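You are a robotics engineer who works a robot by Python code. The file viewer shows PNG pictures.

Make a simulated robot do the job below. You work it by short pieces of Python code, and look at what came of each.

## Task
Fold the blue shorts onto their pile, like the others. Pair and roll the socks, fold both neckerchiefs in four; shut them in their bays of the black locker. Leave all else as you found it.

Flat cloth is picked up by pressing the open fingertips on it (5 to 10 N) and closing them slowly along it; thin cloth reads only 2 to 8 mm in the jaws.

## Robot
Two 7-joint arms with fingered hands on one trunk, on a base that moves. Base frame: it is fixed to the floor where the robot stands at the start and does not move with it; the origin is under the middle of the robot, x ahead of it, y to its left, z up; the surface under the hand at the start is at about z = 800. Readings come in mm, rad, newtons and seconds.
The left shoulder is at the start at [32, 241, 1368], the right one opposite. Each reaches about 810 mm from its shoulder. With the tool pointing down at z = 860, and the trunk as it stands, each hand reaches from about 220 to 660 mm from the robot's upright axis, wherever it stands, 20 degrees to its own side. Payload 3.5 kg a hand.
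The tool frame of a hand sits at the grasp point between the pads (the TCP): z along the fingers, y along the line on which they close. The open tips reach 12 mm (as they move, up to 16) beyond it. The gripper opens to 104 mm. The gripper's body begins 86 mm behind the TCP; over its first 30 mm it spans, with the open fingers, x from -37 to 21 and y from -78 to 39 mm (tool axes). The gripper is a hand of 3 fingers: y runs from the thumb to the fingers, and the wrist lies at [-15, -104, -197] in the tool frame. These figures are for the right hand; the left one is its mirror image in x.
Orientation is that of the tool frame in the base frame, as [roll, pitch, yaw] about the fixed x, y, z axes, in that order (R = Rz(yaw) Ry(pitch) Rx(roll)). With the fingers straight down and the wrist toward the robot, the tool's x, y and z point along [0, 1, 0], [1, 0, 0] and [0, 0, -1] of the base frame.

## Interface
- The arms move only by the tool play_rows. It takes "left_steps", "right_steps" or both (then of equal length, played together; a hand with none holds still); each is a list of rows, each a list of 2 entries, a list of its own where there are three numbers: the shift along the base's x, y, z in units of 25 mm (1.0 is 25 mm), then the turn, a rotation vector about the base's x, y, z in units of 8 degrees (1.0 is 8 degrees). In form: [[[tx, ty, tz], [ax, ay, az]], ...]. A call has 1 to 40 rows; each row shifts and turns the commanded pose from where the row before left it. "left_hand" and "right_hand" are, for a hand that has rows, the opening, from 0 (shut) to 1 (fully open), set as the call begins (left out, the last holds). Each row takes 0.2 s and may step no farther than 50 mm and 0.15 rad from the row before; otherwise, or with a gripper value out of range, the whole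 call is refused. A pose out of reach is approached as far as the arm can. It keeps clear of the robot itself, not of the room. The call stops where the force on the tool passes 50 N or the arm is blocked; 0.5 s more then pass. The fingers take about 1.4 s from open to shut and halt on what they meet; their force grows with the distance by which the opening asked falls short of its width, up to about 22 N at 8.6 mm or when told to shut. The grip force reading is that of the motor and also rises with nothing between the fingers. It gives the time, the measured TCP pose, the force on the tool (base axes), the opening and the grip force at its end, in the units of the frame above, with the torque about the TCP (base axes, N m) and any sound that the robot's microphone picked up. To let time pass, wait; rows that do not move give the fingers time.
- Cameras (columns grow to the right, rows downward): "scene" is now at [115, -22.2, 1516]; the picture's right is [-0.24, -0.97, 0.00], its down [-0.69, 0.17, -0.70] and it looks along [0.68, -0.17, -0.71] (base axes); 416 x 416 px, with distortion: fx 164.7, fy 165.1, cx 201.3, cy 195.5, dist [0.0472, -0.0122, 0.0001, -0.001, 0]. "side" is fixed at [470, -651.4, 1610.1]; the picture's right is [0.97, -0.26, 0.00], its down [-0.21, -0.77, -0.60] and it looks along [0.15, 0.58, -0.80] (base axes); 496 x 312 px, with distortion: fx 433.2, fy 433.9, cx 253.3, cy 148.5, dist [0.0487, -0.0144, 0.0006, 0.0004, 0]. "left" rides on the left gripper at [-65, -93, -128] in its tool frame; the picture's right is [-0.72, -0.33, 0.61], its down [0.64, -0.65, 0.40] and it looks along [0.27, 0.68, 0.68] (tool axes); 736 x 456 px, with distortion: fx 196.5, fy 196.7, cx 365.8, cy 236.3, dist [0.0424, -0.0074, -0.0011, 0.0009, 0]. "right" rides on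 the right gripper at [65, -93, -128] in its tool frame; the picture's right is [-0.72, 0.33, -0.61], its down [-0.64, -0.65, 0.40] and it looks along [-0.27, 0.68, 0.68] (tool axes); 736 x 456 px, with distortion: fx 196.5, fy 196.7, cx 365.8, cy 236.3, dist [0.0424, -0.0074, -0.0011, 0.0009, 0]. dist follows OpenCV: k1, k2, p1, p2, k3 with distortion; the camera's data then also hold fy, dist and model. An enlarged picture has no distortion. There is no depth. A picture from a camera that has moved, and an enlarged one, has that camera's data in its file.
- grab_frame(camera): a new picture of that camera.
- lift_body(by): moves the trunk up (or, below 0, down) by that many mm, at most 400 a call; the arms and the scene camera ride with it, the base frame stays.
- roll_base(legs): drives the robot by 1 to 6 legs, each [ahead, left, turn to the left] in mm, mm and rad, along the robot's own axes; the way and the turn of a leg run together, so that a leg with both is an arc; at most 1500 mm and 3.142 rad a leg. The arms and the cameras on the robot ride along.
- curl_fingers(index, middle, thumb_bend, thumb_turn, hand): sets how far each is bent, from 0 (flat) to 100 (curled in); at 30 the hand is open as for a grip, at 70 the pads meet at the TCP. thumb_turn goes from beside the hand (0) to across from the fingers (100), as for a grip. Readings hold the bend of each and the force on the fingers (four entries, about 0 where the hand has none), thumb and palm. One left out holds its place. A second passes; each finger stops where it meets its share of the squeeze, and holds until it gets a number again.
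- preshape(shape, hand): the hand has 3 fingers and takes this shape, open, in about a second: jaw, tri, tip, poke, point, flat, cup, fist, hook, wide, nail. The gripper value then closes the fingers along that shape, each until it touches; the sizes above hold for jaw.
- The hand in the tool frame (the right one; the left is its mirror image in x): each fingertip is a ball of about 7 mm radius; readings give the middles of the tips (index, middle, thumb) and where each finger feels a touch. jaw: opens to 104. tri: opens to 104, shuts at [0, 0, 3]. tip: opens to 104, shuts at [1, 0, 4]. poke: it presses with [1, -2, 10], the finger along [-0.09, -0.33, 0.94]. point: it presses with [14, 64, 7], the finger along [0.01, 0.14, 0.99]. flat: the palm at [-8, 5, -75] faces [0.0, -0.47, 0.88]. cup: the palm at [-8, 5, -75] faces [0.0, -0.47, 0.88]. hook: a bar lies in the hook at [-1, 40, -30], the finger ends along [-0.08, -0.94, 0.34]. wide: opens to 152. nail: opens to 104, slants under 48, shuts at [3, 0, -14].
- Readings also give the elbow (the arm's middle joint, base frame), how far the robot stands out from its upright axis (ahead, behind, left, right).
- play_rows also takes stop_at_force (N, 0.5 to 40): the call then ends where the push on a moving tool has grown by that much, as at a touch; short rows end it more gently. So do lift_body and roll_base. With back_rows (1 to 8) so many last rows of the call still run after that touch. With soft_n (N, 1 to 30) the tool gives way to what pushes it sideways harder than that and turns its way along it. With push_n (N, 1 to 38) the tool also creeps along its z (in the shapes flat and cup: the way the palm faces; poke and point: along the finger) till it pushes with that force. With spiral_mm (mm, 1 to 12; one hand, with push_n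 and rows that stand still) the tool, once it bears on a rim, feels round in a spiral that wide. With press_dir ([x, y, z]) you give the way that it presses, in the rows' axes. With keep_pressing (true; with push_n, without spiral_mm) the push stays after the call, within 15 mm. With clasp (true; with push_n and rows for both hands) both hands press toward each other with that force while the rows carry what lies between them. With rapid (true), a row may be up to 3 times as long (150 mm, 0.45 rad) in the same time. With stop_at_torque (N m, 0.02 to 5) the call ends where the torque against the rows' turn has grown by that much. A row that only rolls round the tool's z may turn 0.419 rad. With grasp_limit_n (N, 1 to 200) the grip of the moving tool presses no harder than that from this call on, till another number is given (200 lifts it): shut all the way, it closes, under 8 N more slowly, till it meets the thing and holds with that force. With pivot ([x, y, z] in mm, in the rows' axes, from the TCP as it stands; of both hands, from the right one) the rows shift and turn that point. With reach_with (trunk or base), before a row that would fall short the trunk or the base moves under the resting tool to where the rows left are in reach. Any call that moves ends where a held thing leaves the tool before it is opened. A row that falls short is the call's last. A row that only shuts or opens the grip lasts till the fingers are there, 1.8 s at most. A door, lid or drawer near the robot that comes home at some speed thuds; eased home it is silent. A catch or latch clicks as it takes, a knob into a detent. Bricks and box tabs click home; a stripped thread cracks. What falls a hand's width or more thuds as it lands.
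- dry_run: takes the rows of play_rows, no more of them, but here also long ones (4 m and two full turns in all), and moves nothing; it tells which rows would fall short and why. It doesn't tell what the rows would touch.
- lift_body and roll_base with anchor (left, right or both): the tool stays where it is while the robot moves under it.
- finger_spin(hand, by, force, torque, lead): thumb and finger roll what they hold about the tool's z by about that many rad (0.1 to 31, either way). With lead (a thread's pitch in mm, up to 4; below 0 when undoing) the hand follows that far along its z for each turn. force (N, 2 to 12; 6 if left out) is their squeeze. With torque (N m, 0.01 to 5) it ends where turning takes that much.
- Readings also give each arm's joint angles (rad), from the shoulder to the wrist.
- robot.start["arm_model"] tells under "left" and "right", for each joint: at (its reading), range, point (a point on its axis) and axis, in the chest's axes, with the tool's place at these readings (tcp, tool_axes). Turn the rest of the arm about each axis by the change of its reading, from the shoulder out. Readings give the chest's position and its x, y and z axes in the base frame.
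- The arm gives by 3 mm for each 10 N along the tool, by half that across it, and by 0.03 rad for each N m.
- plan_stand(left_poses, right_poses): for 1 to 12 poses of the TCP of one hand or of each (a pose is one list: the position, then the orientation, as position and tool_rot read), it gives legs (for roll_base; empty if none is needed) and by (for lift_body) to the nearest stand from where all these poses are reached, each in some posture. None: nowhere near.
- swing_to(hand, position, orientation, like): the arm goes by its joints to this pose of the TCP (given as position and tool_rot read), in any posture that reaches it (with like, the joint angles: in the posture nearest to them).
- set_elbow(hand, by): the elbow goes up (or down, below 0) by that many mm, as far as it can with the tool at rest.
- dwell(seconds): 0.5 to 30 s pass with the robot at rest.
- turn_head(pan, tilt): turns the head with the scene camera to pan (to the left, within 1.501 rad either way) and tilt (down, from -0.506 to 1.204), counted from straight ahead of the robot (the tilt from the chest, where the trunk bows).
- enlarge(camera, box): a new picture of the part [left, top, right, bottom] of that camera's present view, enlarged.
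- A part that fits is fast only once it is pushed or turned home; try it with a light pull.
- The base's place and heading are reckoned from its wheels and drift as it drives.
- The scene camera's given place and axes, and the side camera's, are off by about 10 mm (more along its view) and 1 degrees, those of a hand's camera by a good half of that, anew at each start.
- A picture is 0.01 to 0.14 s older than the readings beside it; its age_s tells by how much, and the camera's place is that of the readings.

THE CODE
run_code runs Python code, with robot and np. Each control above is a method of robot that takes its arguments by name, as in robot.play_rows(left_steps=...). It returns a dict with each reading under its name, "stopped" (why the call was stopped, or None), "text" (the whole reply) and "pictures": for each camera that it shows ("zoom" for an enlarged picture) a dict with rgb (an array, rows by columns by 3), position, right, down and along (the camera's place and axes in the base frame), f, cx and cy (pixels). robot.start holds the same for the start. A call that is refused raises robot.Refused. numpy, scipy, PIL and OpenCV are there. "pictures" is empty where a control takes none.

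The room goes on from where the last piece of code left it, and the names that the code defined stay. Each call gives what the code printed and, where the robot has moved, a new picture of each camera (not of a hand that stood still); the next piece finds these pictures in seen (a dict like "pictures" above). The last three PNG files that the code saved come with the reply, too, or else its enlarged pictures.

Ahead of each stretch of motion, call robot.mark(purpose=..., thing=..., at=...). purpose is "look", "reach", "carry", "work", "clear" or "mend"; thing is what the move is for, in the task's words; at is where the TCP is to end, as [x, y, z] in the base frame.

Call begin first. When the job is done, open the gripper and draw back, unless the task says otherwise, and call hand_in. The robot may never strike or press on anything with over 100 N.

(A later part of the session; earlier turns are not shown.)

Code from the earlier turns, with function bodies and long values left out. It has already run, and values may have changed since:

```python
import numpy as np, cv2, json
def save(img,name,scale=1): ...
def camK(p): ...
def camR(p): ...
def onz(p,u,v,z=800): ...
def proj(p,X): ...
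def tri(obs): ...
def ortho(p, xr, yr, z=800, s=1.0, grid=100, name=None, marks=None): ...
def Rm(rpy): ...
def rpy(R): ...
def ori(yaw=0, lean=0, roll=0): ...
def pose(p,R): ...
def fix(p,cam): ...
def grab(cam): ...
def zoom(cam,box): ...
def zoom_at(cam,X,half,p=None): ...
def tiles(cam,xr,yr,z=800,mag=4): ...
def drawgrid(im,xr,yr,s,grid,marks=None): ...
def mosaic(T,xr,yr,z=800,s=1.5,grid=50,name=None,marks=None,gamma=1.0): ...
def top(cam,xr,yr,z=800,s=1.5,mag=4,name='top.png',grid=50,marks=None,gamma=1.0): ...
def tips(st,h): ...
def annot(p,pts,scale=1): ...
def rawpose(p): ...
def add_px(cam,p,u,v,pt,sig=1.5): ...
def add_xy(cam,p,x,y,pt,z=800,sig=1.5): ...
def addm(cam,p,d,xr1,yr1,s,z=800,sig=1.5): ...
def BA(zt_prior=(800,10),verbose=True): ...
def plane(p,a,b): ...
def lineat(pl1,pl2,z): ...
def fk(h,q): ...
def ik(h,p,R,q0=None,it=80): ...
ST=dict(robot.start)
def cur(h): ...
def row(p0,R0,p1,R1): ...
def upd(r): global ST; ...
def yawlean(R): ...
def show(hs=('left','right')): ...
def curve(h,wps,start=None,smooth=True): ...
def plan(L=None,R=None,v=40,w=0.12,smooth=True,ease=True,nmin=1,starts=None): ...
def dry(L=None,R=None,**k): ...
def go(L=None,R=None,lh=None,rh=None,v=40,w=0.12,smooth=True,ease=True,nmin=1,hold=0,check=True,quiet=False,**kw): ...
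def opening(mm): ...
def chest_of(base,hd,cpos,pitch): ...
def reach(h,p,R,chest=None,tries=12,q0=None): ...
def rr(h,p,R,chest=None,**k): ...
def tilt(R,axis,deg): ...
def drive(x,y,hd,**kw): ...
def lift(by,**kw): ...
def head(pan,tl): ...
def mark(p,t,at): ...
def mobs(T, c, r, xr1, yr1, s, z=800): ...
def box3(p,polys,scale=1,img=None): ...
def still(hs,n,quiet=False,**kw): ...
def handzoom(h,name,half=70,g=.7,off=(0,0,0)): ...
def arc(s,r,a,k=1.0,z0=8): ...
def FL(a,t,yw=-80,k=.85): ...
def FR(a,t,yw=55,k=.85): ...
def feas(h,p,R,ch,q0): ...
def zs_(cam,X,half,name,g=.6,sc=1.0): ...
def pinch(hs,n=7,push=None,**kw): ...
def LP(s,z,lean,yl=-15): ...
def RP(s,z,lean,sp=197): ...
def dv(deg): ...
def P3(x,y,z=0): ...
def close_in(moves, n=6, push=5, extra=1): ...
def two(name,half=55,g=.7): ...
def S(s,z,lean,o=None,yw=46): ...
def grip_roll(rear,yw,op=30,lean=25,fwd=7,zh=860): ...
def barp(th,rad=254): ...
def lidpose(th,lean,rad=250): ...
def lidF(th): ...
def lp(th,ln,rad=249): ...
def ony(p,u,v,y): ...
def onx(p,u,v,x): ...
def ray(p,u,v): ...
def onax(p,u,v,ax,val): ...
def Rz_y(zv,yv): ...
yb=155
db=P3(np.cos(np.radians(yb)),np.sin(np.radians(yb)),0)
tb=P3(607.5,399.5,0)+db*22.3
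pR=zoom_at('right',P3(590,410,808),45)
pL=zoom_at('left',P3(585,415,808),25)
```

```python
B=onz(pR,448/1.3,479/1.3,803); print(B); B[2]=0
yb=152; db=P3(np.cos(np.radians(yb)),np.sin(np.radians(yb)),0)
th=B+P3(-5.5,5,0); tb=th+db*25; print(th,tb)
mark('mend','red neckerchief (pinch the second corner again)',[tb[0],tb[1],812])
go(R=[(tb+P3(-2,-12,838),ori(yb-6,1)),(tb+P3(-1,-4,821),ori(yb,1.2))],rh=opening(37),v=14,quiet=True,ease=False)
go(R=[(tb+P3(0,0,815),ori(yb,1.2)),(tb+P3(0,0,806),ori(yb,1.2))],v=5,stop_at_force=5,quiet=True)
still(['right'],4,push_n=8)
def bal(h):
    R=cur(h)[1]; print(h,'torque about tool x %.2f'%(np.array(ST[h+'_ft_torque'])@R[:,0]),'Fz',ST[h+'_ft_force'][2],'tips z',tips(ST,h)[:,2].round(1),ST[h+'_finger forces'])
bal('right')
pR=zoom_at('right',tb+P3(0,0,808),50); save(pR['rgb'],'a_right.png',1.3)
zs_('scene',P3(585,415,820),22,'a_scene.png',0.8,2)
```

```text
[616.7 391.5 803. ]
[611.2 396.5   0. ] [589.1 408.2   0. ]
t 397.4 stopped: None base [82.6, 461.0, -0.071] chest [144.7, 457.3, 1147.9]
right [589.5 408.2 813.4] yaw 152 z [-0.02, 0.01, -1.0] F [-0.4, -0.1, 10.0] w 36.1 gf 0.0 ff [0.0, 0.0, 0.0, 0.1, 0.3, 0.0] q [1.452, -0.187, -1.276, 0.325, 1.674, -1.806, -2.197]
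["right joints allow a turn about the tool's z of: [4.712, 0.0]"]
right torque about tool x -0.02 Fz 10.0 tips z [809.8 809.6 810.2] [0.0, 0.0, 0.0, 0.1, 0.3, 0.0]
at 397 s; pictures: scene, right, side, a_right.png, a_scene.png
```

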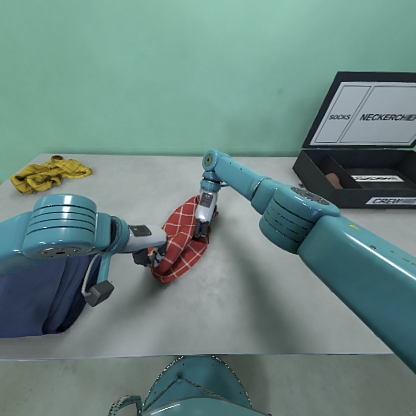

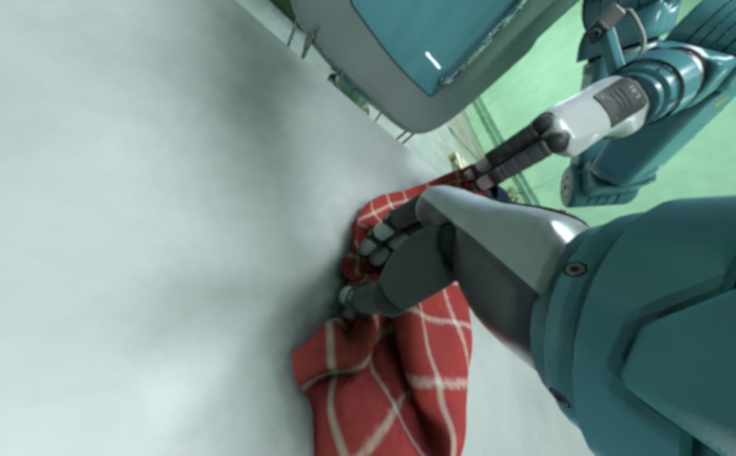

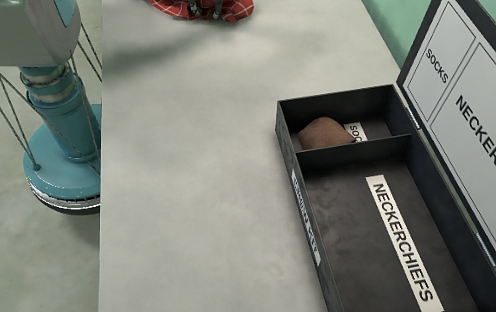

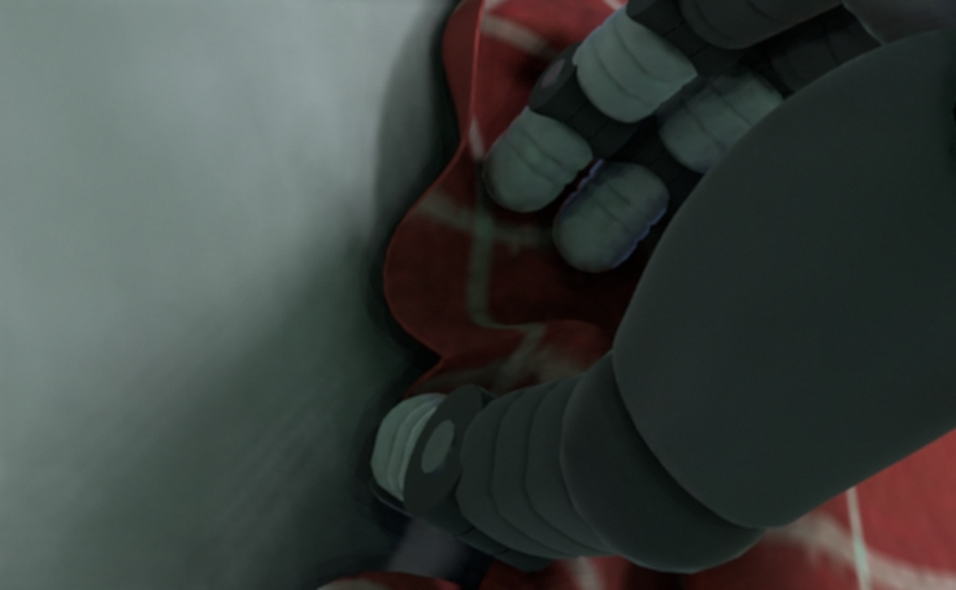

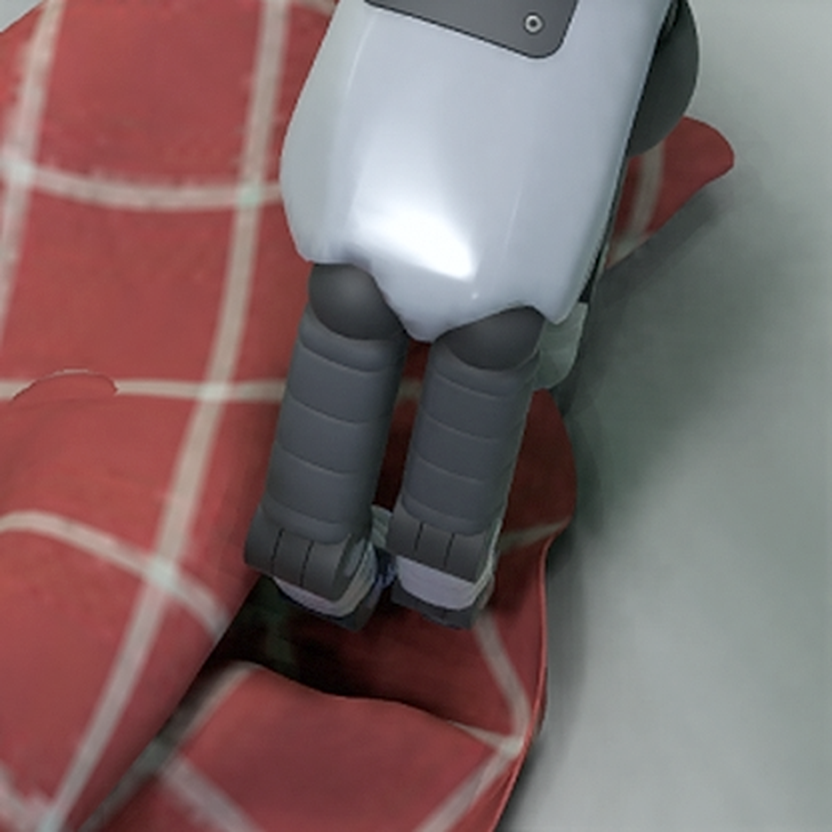

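```python
still(['right'],6,right_hand=0.0,push_n=8,grasp_limit_n=7)
print(ST['right_fingertips'])
pR=zoom_at('right',tb+P3(0,0,812),40); save(pR['rgb'],'a_right.png',1.3)
zs_('left',P3(588,408,815),18,'a_left.png',0.8,1.3)
```

```text
t 399.1 stopped: None base [82.6, 461.0, -0.071] chest [144.3, 458.7, 1148.4]
right [589.5 408.  813.9] yaw 152 z [-0.01, 0.01, -1.0] F [-1.5, -0.2, 9.1] w 0.0 gf 0.1 ff [0.0, 0.0, 0.0, 0.1, 0.5, 0.0] q [1.452, -0.183, -1.274, 0.33, 1.672, -1.808, -2.192]
["right joints allow a turn about the tool's z of: [4.712, 0.0]"]
[[5.8, 3.2, 2.9], [-11.2, 3.7, 3.7], [0.3, -11.0, 4.4]]
at 400 s; pictures: scene, right, side, a_right.png, a_left.png
```

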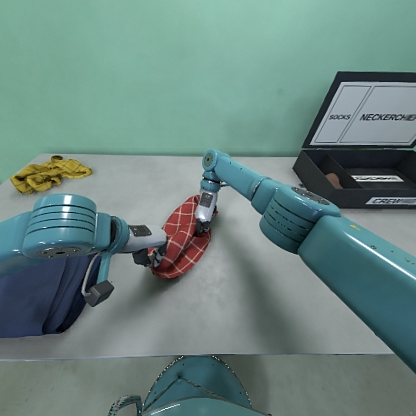

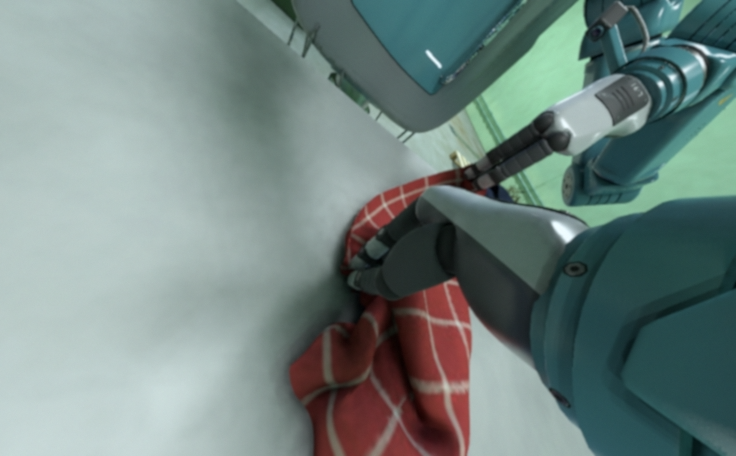

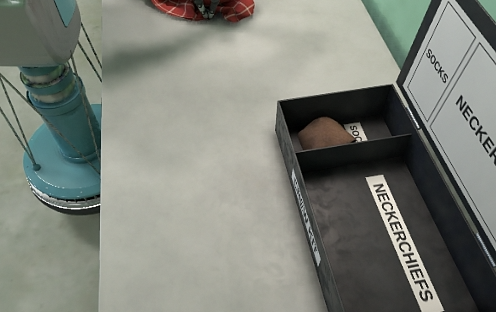

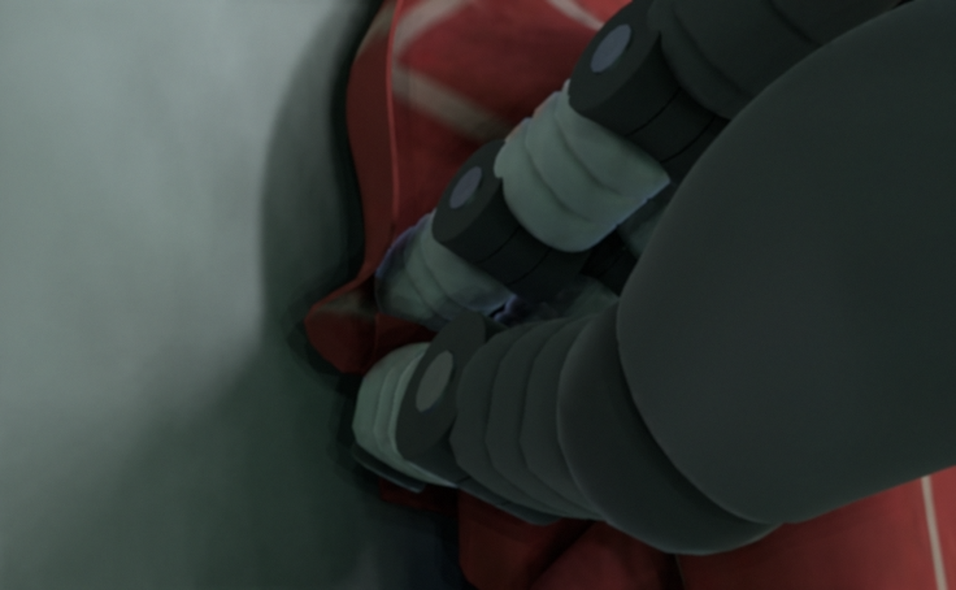

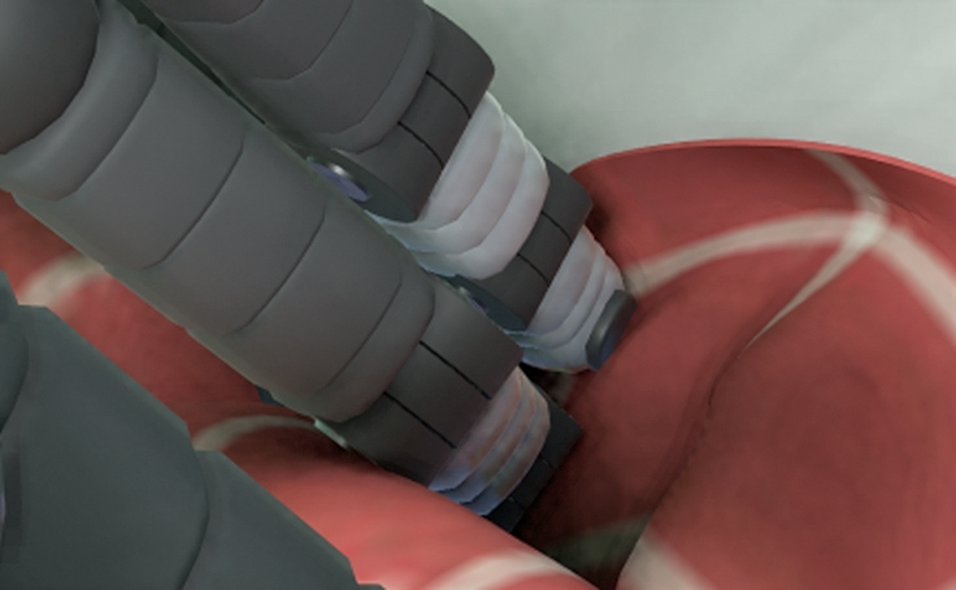

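```python
still(['right'],3,right_hand=0.0,push_n=6,grasp_limit_n=14)
print(ST['right_fingertips'])
p0,R0=cur('right')
go(R=[(p0+P3(0,-4,16),R0)],v=6)
print(ST['right_fingertips'])
pR=zoom_at('right',tb+P3(0,0,818),45); save(pR['rgb'],'a_right.png',1.3)
zs_('scene',P3(585,405,820),18,'a_scene.png',0.8,2)
```

```text
t 400.6 stopped: None base [82.6, 461.0, -0.071] chest [144.9, 457.6, 1148.0]
right [590.1 409.2 812.9] yaw 152 z [-0.01, 0.0, -1.0] F [1.4, -0.5, 4.8] w 0.0 gf 14.2 ff [0.0, 0.0, 0.0, 0.0, 0.1, 0.1] q [1.45, -0.182, -1.272, 0.337, 1.67, -1.806, -2.189]
["right joints allow a turn about the tool's z of: [4.712, 0.0]"]
[[5.7, 1.6, 3.9], [-10.4, 2.1, 2.7], [-1.6, -8.8, 2.6]]
t 402.0 stopped: None base [82.6, 461.0, -0.071] chest [145.3, 457.5, 1147.5]
right [587.2 404.6 825. ] yaw 152 z [-0.02, 0.0, -1.0] F [0.1, 0.3, 0.0] w 0.0 gf 14.4 ff [0.1, 0.0, 0.0, 0.1, 0.1, 0.0] q [1.491, -0.101, -1.431, 0.483, 1.859, -1.778, -2.114]
["right joints allow a turn about the tool's z of: [4.887, 0.0]"]
[[7.2, 2.0, 3.9], [-10.4, 2.1, 2.7], [-1.6, -8.8, 2.6]]
at 402 s; pictures: scene, right, side, a_right.png, a_scene.png
```

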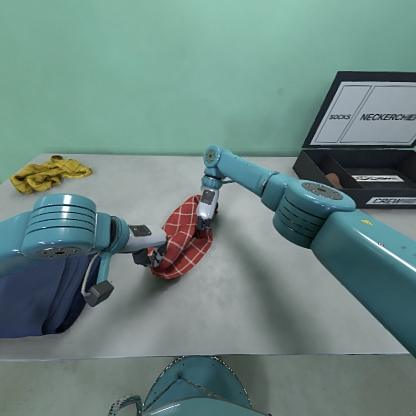

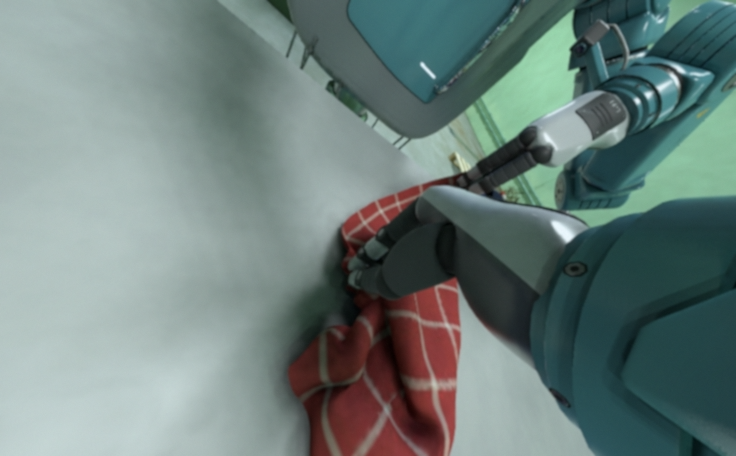

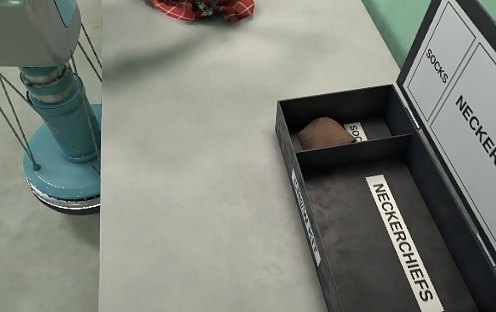

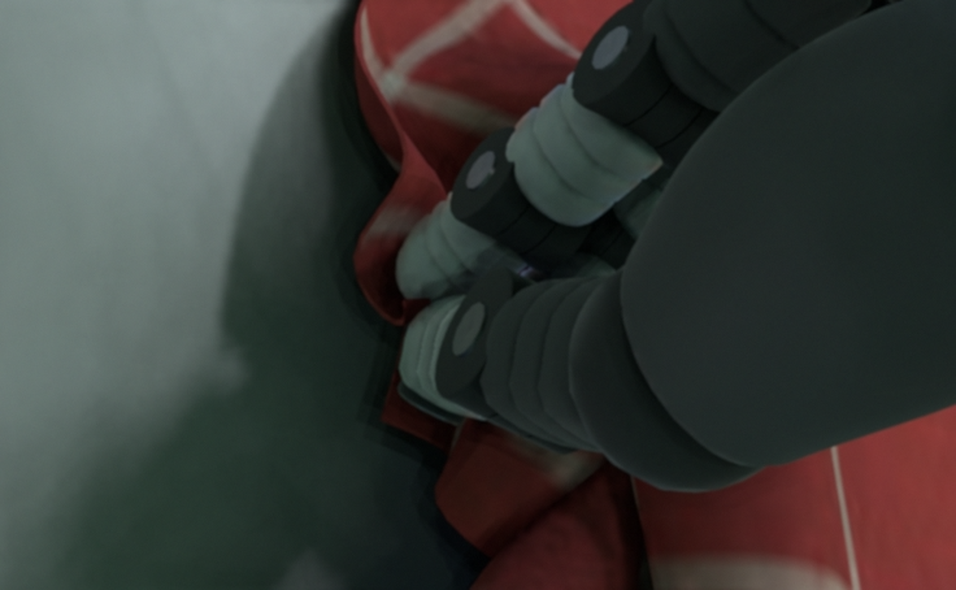

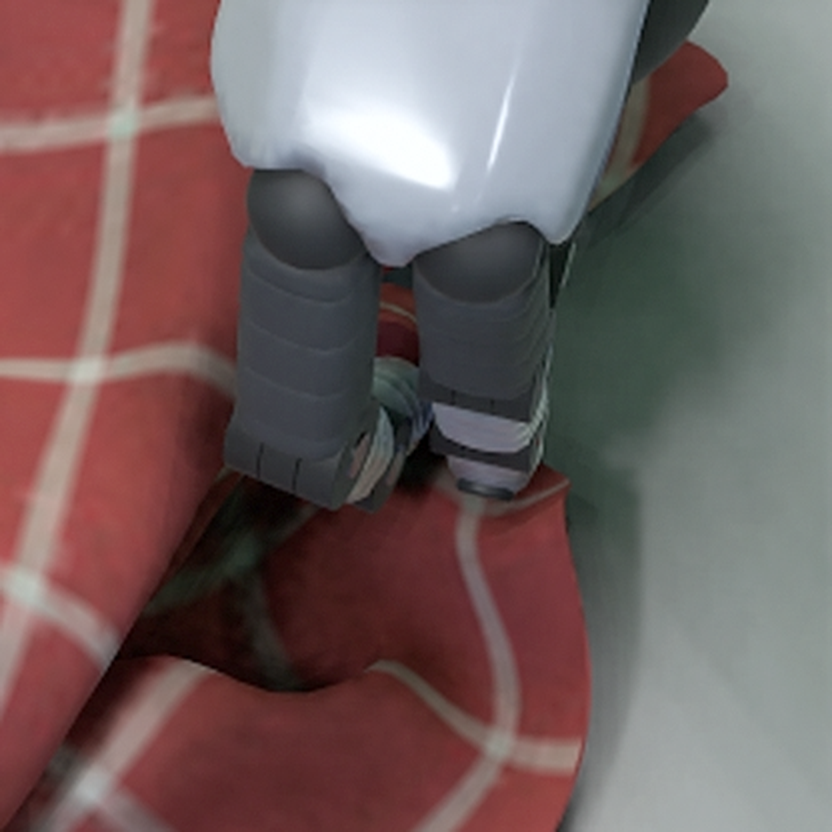

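```python
mark('work','red neckerchief (spread)',[572,350,885])
go(R=[(P3(582,385,848),ori(142,0)),(P3(572,352,885),ori(122,0))],rh=0.0,v=14,w=.11,grasp_limit_n=200)
pR=zoom_at('right',cur('right')[0]-P3(0,0,15),70); save(pR['rgb'],'a_right.png',1.3)
zs_('scene',P3(560,430,840),55,'a_scene.png',0.8,2)
print(ST['right_fingertips'])
```

```text
t 404.0 stopped: None base [82.6, 461.0, -0.071] chest [145.2, 457.6, 1148.0]
right [574.6 353.9 886.8] yaw 122 z [0.0, 0.0, -1.0] F [0.2, -0.6, 0.1] w 0.0 gf 21.8 ff [0.0, 0.1, 0.1, 0.1, 0.0, 0.0] q [1.497, 0.419, -1.342, 1.274, 1.95, -1.491, -1.389]
["right joints allow a turn about the tool's z of: [4.014, -1.745]"]
[[6.2, 1.3, 4.3], [-10.6, 2.0, 2.9], [-1.0, -6.7, 2.6]]
at 404 s; pictures: scene, right, side, a_right.png, a_scene.png
```

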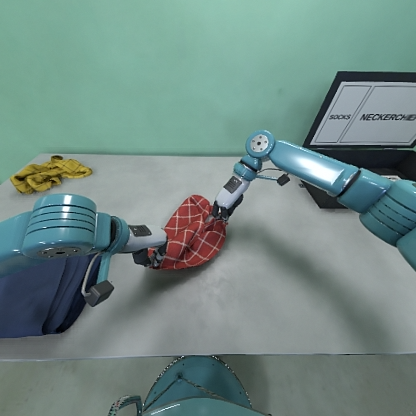

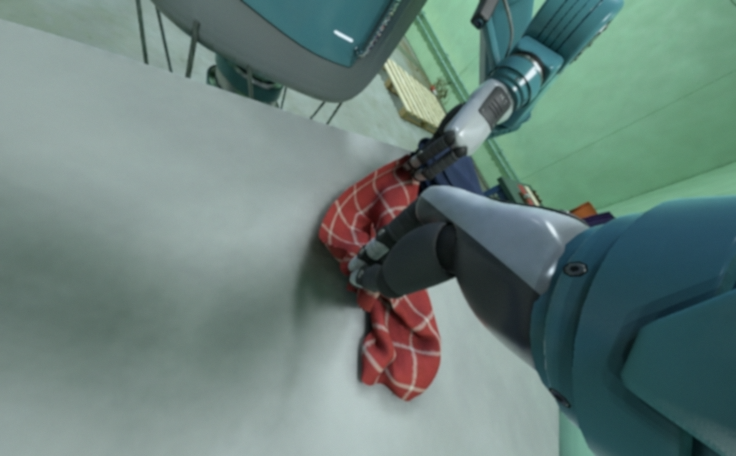

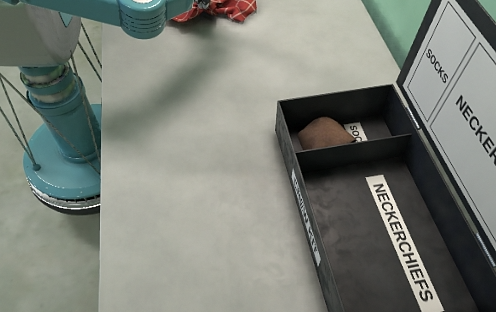

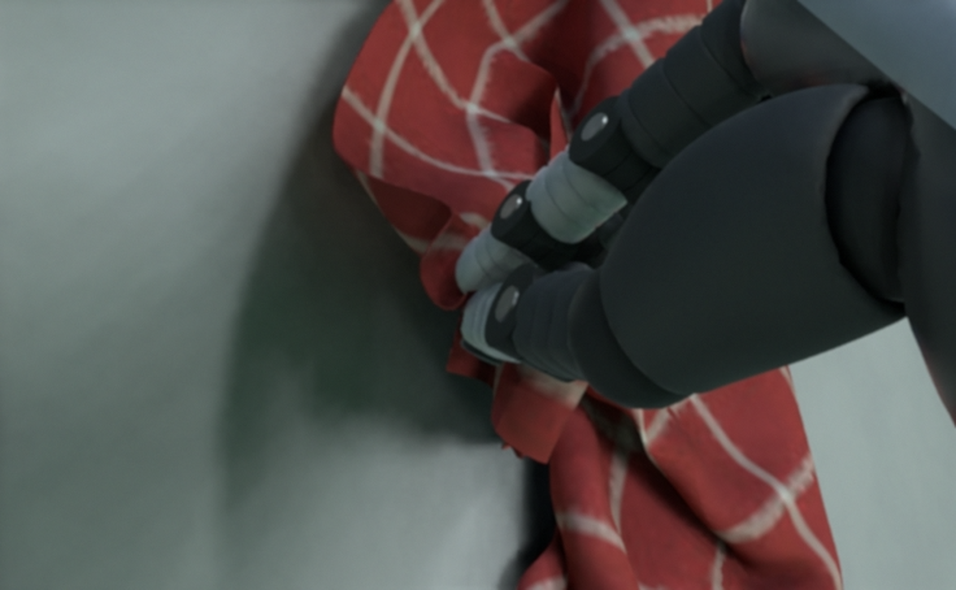

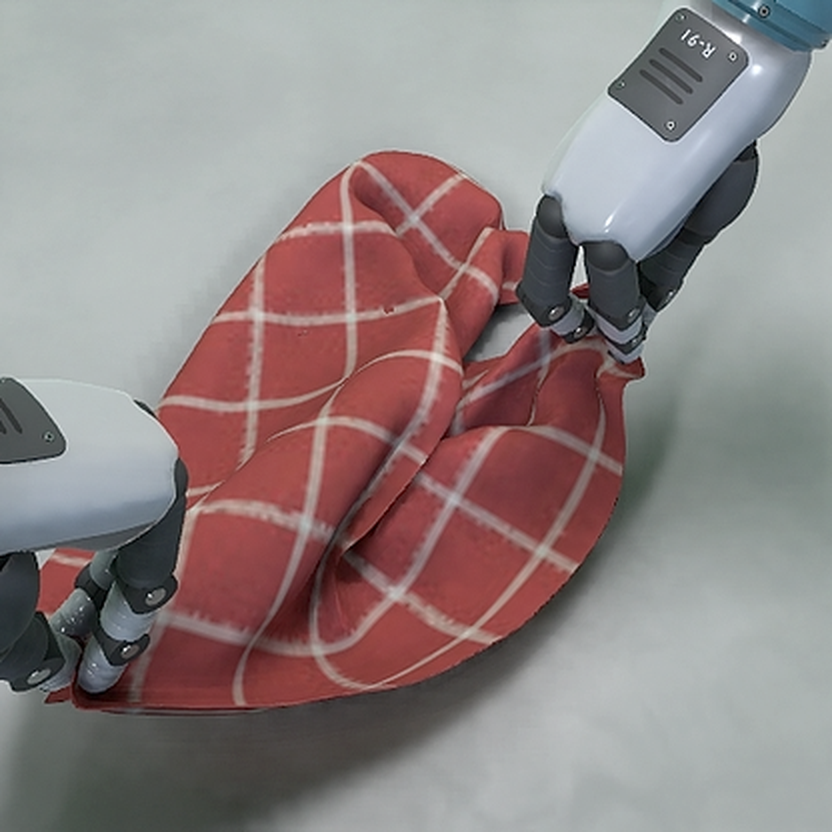

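```python
HD=-4.0; u=P3(np.cos(np.radians(HD)),np.sin(np.radians(HD)),0); vv=P3(-u[1],u[0],0)
def pair(c,half,yl=-45,yr=58,ln=0):
    c=np.array(c,float)
    RL=tilt(ori(yl,0),vv,-ln); RRr=tilt(ori(yr,0),vv,-ln)
    return (c+vv*half,RL),(c-vv*half,RRr)
print(pair((0,0,0),1,ln=20)[0][1].round(2))
a=pair((640,420,1200),142)
L=[(P3(530,560,1010),ori(-48,-3)),a[0]]; Rp=[(P3(590,305,1010),ori(85,0)),a[1]]
mark('work','red neckerchief (spread)',[640,420,1200])
go(L=L,R=Rp,v=32,w=.13,hold=3)
head(0.0,0.5)
p=grab('scene'); save(p['rgb'],'a_scene.png',2)
```

```text
[[ 0.7  0.7  0.3]
 [ 0.7 -0.7 -0. ]
 [ 0.2  0.3 -0.9]]
t 407.9 stopped: None base [82.6, 461.0, -0.071] chest [143.6, 459.3, 1148.3]
left [ 650.4  561.6 1200.3] yaw -45 z [0.0, -0.0, -1.0] F [-0.1, 0.4, 0.3] w 0.0 gf 22.0 ff [0.0, 0.1, 0.0, 0.1, 0.0, 0.0] q [1.826, 0.436, -0.742, 1.4, 1.333, -1.796, 0.157]
right [ 628.9  277.3 1201.1] yaw 58 z [-0.0, 0.0, -1.0] F [0.5, 0.0, 0.0] w 0.0 gf 21.8 ff [0.0, 0.0, 0.0, 0.1, 0.1, 0.0] q [2.087, 0.578, -1.237, 1.223, 1.901, -1.532, -0.29]
["left joints allow a turn about the tool's z of: [1.047, -2.269]", "right joints allow a turn about the tool's z of: [2.618, -0.698]"]
at 409 s; pictures: scene, right, left, side, a_scene.png
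```

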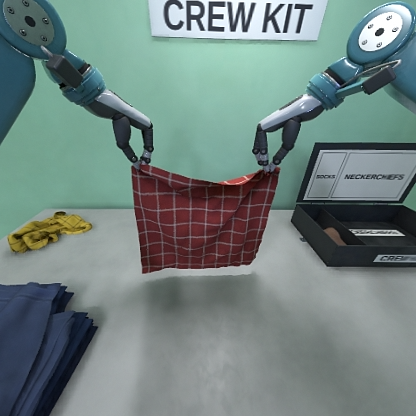

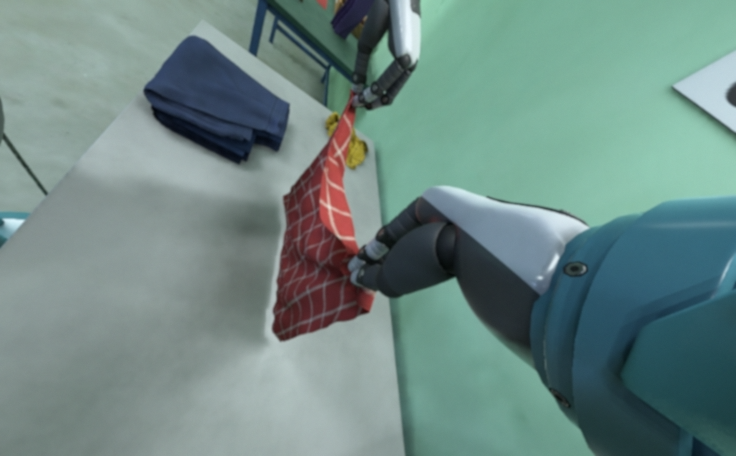

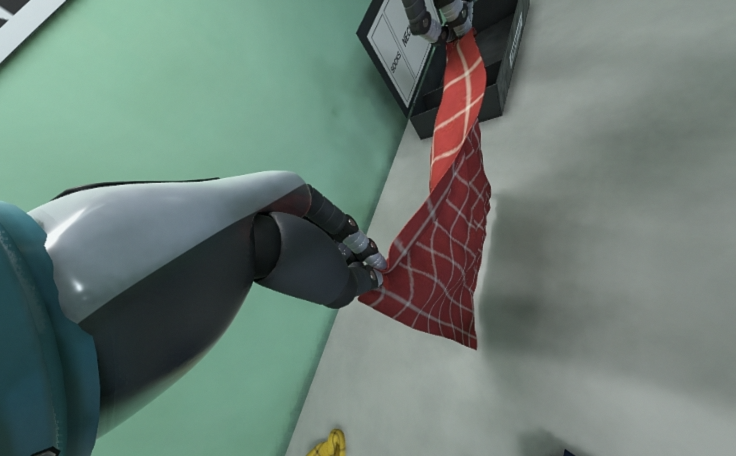

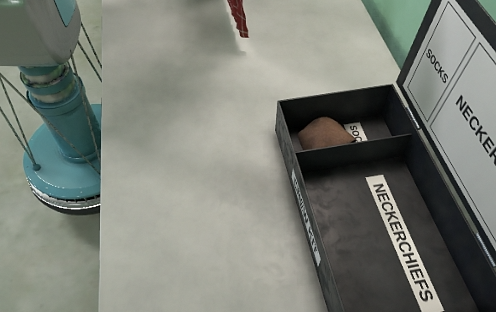

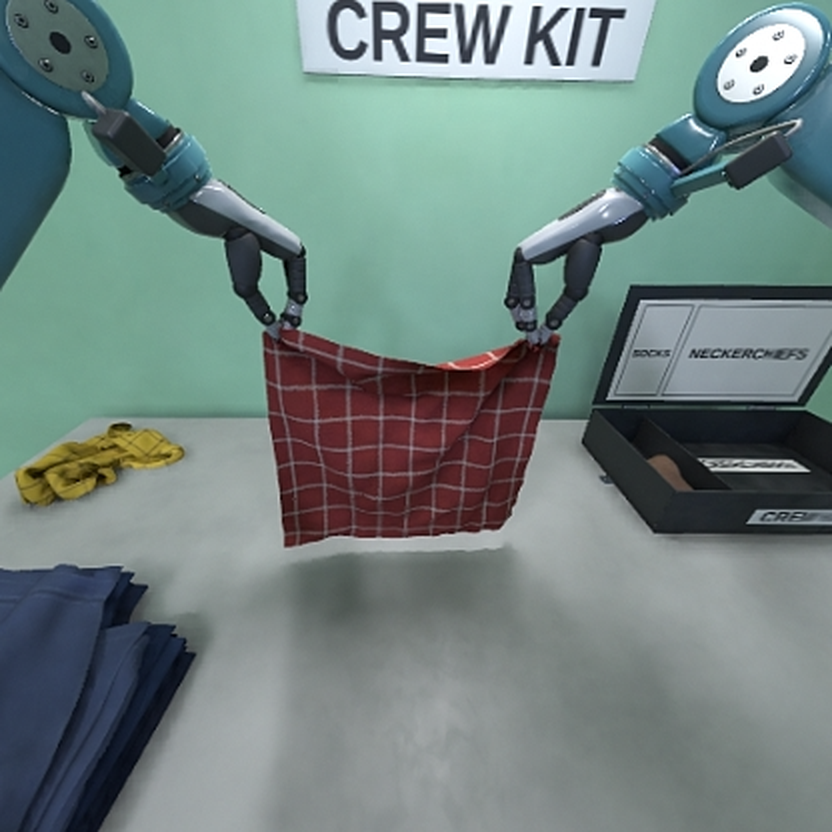

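```python
pS=zoom('scene',[120,140,290,310]); save(pS['rgb'],'a_scene.png',2.2)
pL=zoom('left',[300,160,640,370]); save(pL['rgb'],'a_left.png',1.3)
pR=zoom('right',[150,170,450,356]); save(pR['rgb'],'a_right.png',1.3)
```

```text
at 409 s; pictures: a_scene.png, a_left.png, a_right.png
```

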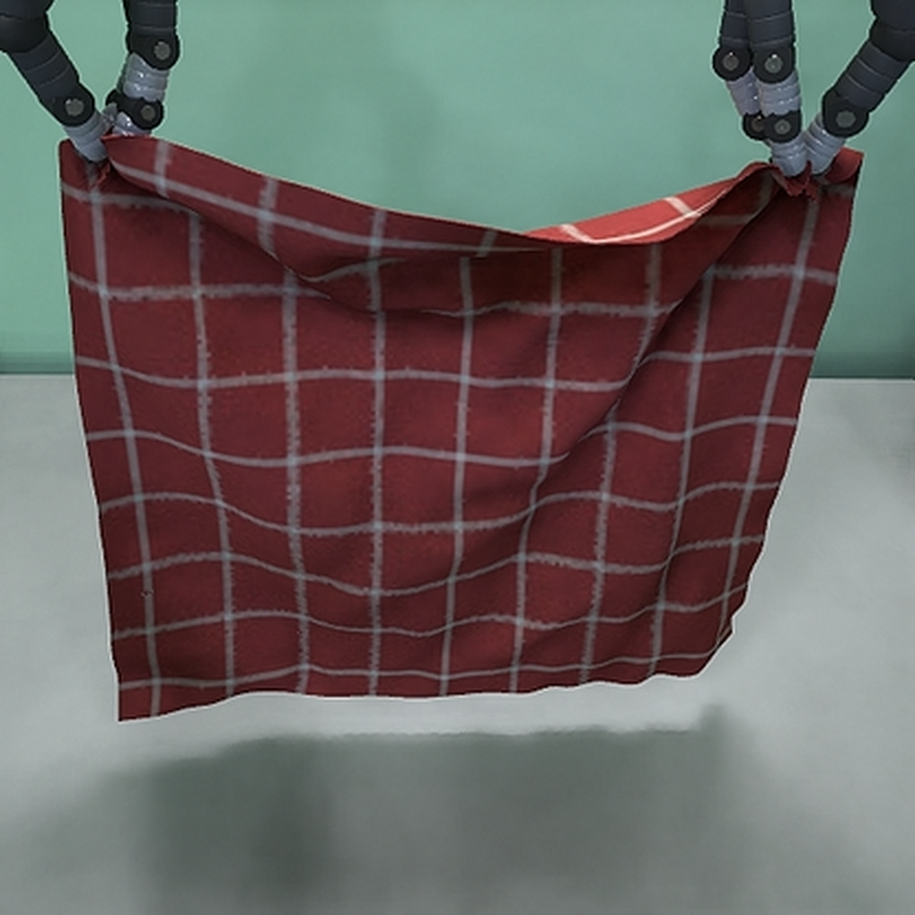

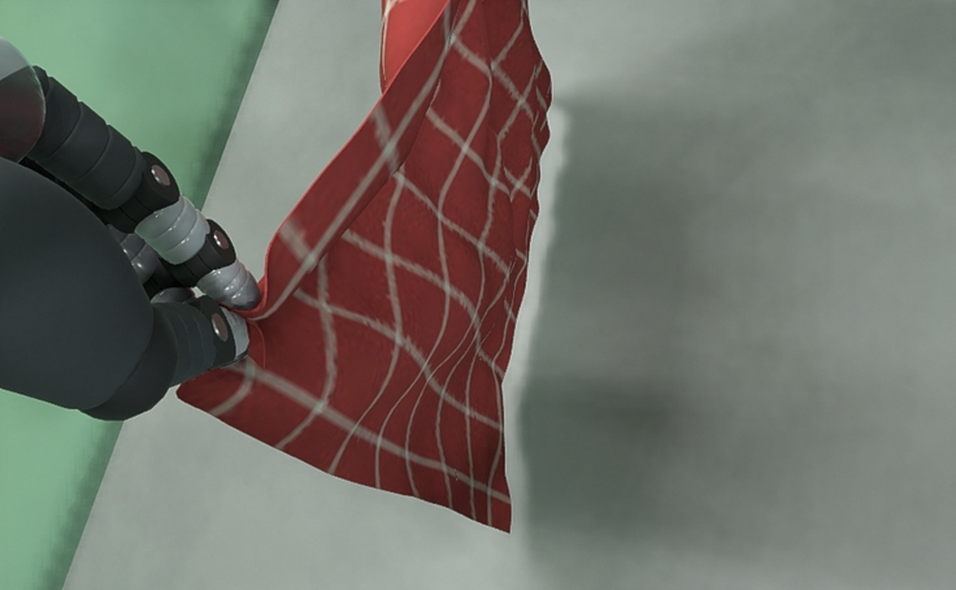

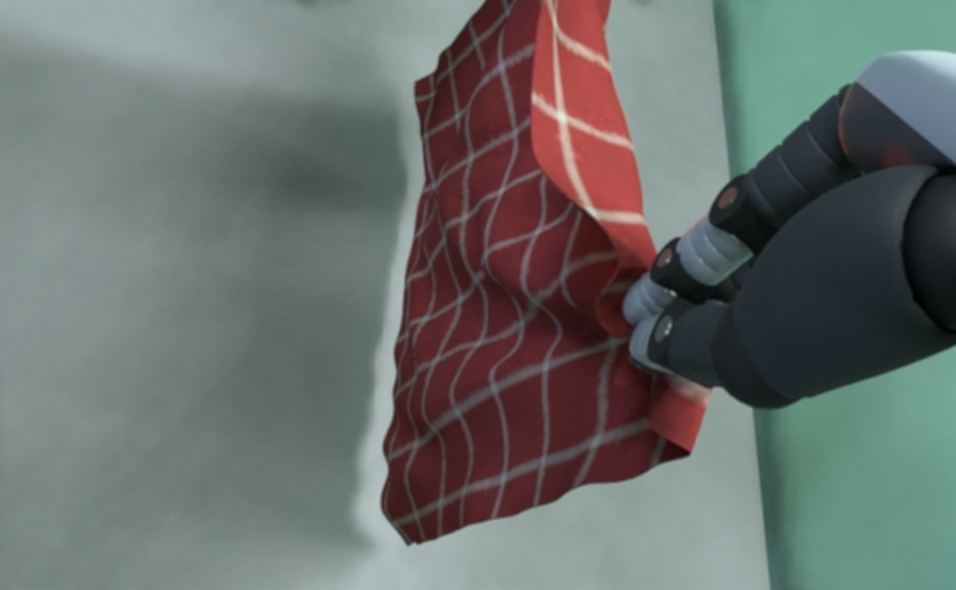

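```python
s=2.2;l=1.3
print('BL',tri([(pS,119/s,720/s),(pL,511/l,532/l),(pR,414/l,82/l)]))
print('BR',tri([(pS,732/s,632/s),(pR,408/l,545/l)]))
print('TL',tri([(pS,60/s,143/s),(pL,176/l,392/l)]),'TR',tri([(pS,862/s,153/s),(pR,690/l,455/l)]))
for c,ln in (((790,405,1160),10),((760,410,1150),10),((440,430,830),-10),((420,430,830),-15),((400,432,830),-20),((760,410,820),0),((740,410,820),-20),((780,405,820),0)):
    a=pair(c,147,ln=ln); print(c,ln); rr('left',*a[0]); rr('right',*a[1])
```

```text
BL (array([644.3, 605.9, 838.8]), [4.1, 2.4, 2.2])
BR (array([664.6, 226.6, 861.8]), [3.0, 3.0])
TL (array([ 672.1,  582.9, 1182.5]), [2.0, 2.0]) TR (array([ 636.8,  237.2, 1188.8]), [3.0, 3.0])
(790, 405, 1160) 10
left [ 800.3  551.6 1160. ] err 0 mm 0 deg q [1.87, 0.21, -0.8, 0.71, 1.15, -1.39, -0.35] elbow [ 476.  719. 1201.]
right [ 779.7  258.4 1160. ] err 10 mm 1 deg q [2.05, 0.17, -1.25, 0.32, 1.8, -1.39, -0.93] elbow [ 430.  208. 1253.]
(760, 410, 1150) 10
left [ 770.3  556.6 1150. ] err 0 mm 0 deg q [1.77, 0.33, -0.8, 1.04, 1.15, -1.45, -0.19] elbow [ 475.  756. 1170.]
right [ 749.7  263.4 1150. ] err 0 mm 0 deg q [1.99, 0.36, -1.25, 0.73, 1.77, -1.35, -0.72] elbow [ 423.  120. 1224.]
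(440, 430, 830) -10
left [450.3 576.6 830. ] err 0 mm 0 deg q [0.73, 0.9, -0.89, 2.38, 0.88, -1.33, 0.51] elbow [316. 911. 979.]
right [429.7 283.4 830. ] err 0 mm 0 deg q [1.35, 1.11, -1.57, 2.26, 1.31, -0.84, 0.11] elbow [ 277.  -49. 1083.]
(420, 430, 830) -15
left [430.3 576.6 830. ] err 0 mm 0 deg q [0.73, 0.89, -0.88, 2.39, 0.95, -1.37, 0.54] elbow [317. 910. 978.]
right [409.7 283.4 830. ] err 0 mm 0 deg q [1.35, 1.12, -1.57, 2.27, 1.39, -0.87, 0.1] elbow [ 274.  -50. 1084.]
(400, 432, 830) -20
left [410.3 578.6 830. ] err 0 mm 0 deg q [0.72, 0.89, -0.87, 2.4, 1.03, -1.41, 0.56] elbow [315. 911. 977.]
right [389.7 285.4 830. ] err 0 mm 0 deg q [1.34, 1.12, -1.57, 2.28, 1.46, -0.9, 0.1] elbow [ 274.  -50. 1083.]
(760, 410, 820) 0
left [770.3 556.6 820. ] err 0 mm 0 deg q [1.24, 0.31, -0.89, 0.91, 1.1, -1.02, -0.36] elbow [ 449.  750. 1018.]
right [749.7 263.4 820. ] err 0 mm 0 deg q [1.47, 0.25, -1.31, 0.49, 1.83, -1.03, -1.05] elbow [ 432.  150. 1068.]
(740, 410, 820) -20
left [750.3 556.6 820. ] err 9 mm 1 deg q [1.46, 0.08, -0.92, 0.3, 1.28, -1.25, -0.56] elbow [ 475.  654. 1094.]
right [729.7 263.4 820. ] err 40 mm 1 deg q [1.44, 0.22, -1.09, 0.46, 1.62, -1.37, -0.87] elbow [ 445.  209. 1090.]
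(780, 405, 820) 0
left [790.3 551.6 820. ] err 0 mm 0 deg q [1.31, 0.21, -0.88, 0.69, 1.14, -0.99, -0.48] elbow [ 461.  721. 1035.]
right [769.7 258.4 820. ] err 13 mm 1 deg q [1.53, 0.05, -1.65, 0.06, 2.3, -1.09, -1.31] elbow [ 439.  167. 1081.]
at 409 s; pictures: none, as the robot has not moved
```

```python
pD=zoom('side',[205,0,288,52]); save(pD['rgb'],'a_side.png',2)
pR=zoom_at('right',P3(655,240,865),32); save(pR['rgb'],'a_right.png',1.3)
pS=zoom_at('scene',P3(655,240,865),35); save(pS['rgb'],'a_scene.png',2)
```

```text
at 409 s; pictures: a_side.png, a_right.png, a_scene.png
```

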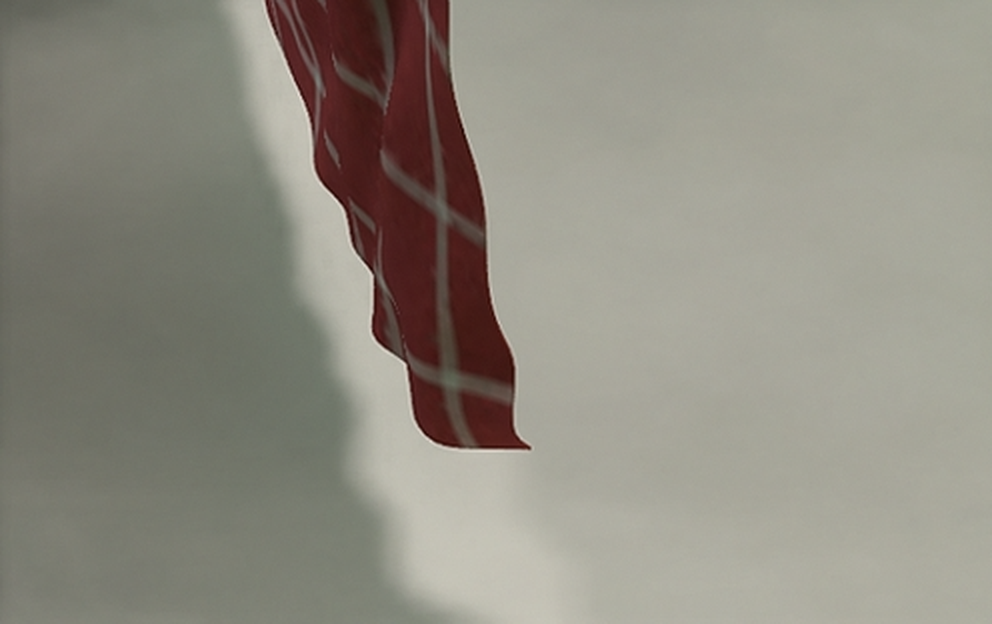

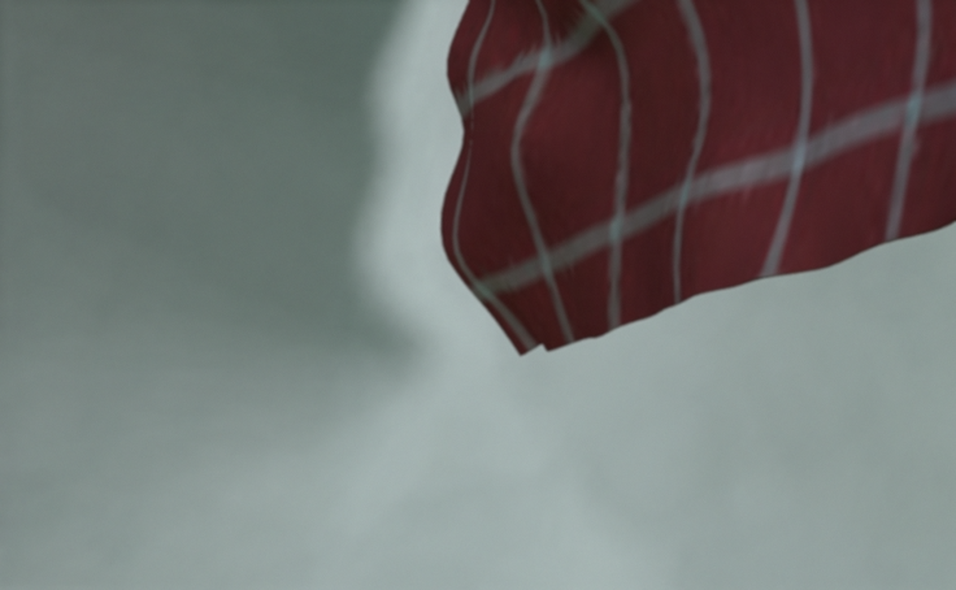

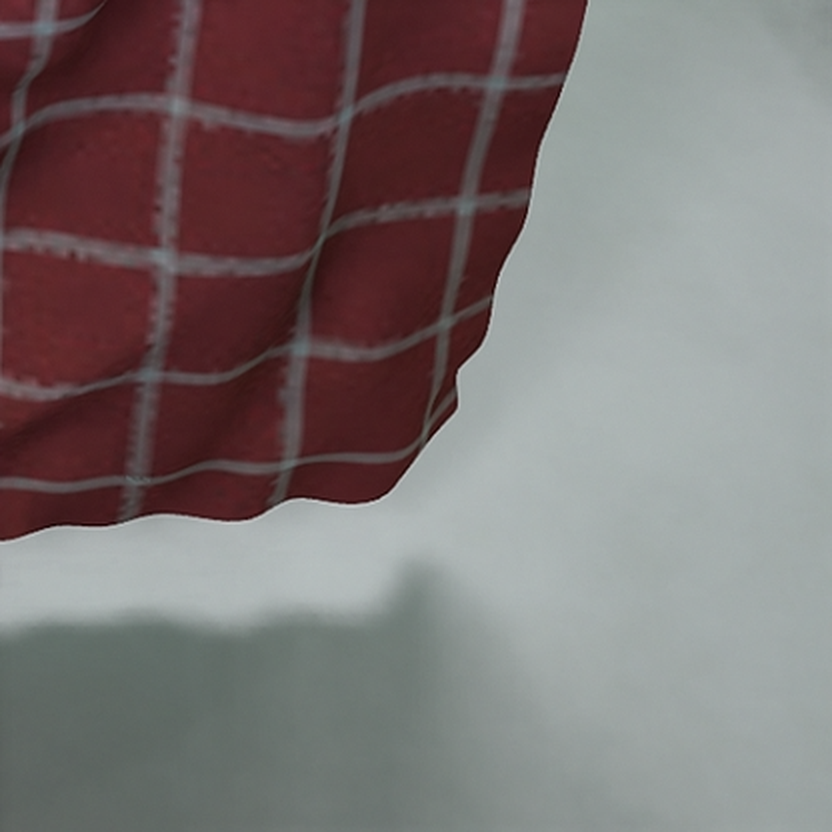

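```python
def cc(x,z,y0=420): return (x,y0-0.07*(x-640),z)
def two_paths(lst,**k):
    L=[];Rr=[]
    for c,half,ln in lst:
        a=pair(c,half,ln=ln,**k); L.append(a[0]); Rr.append(a[1])
    return L,Rr
L1,R1=two_paths([(cc(440,1192),148,-8)])
L2,R2=two_paths([(cc(470,1162),148,-8),(cc(590,1060),148,-6),(cc(712,955),148,-4)])
dry(L1+L2,R1+R2)
mark('work','red neckerchief (lay the lower half)',list(cc(712,955)))
go(L=L1,R=R1,v=22,hold=4,quiet=True)
print(ST['left_ft_force'],ST['right_ft_force'])
p=grab('scene'); save(p['rgb'],'a_scene0.png',2)
```

```text
20 rows: every row is in reach
[-0.6, 0.5, 0.2] [-0.1, -0.6, -0.5]
at 412 s; pictures: scene, right, left, side, a_scene0.png
```

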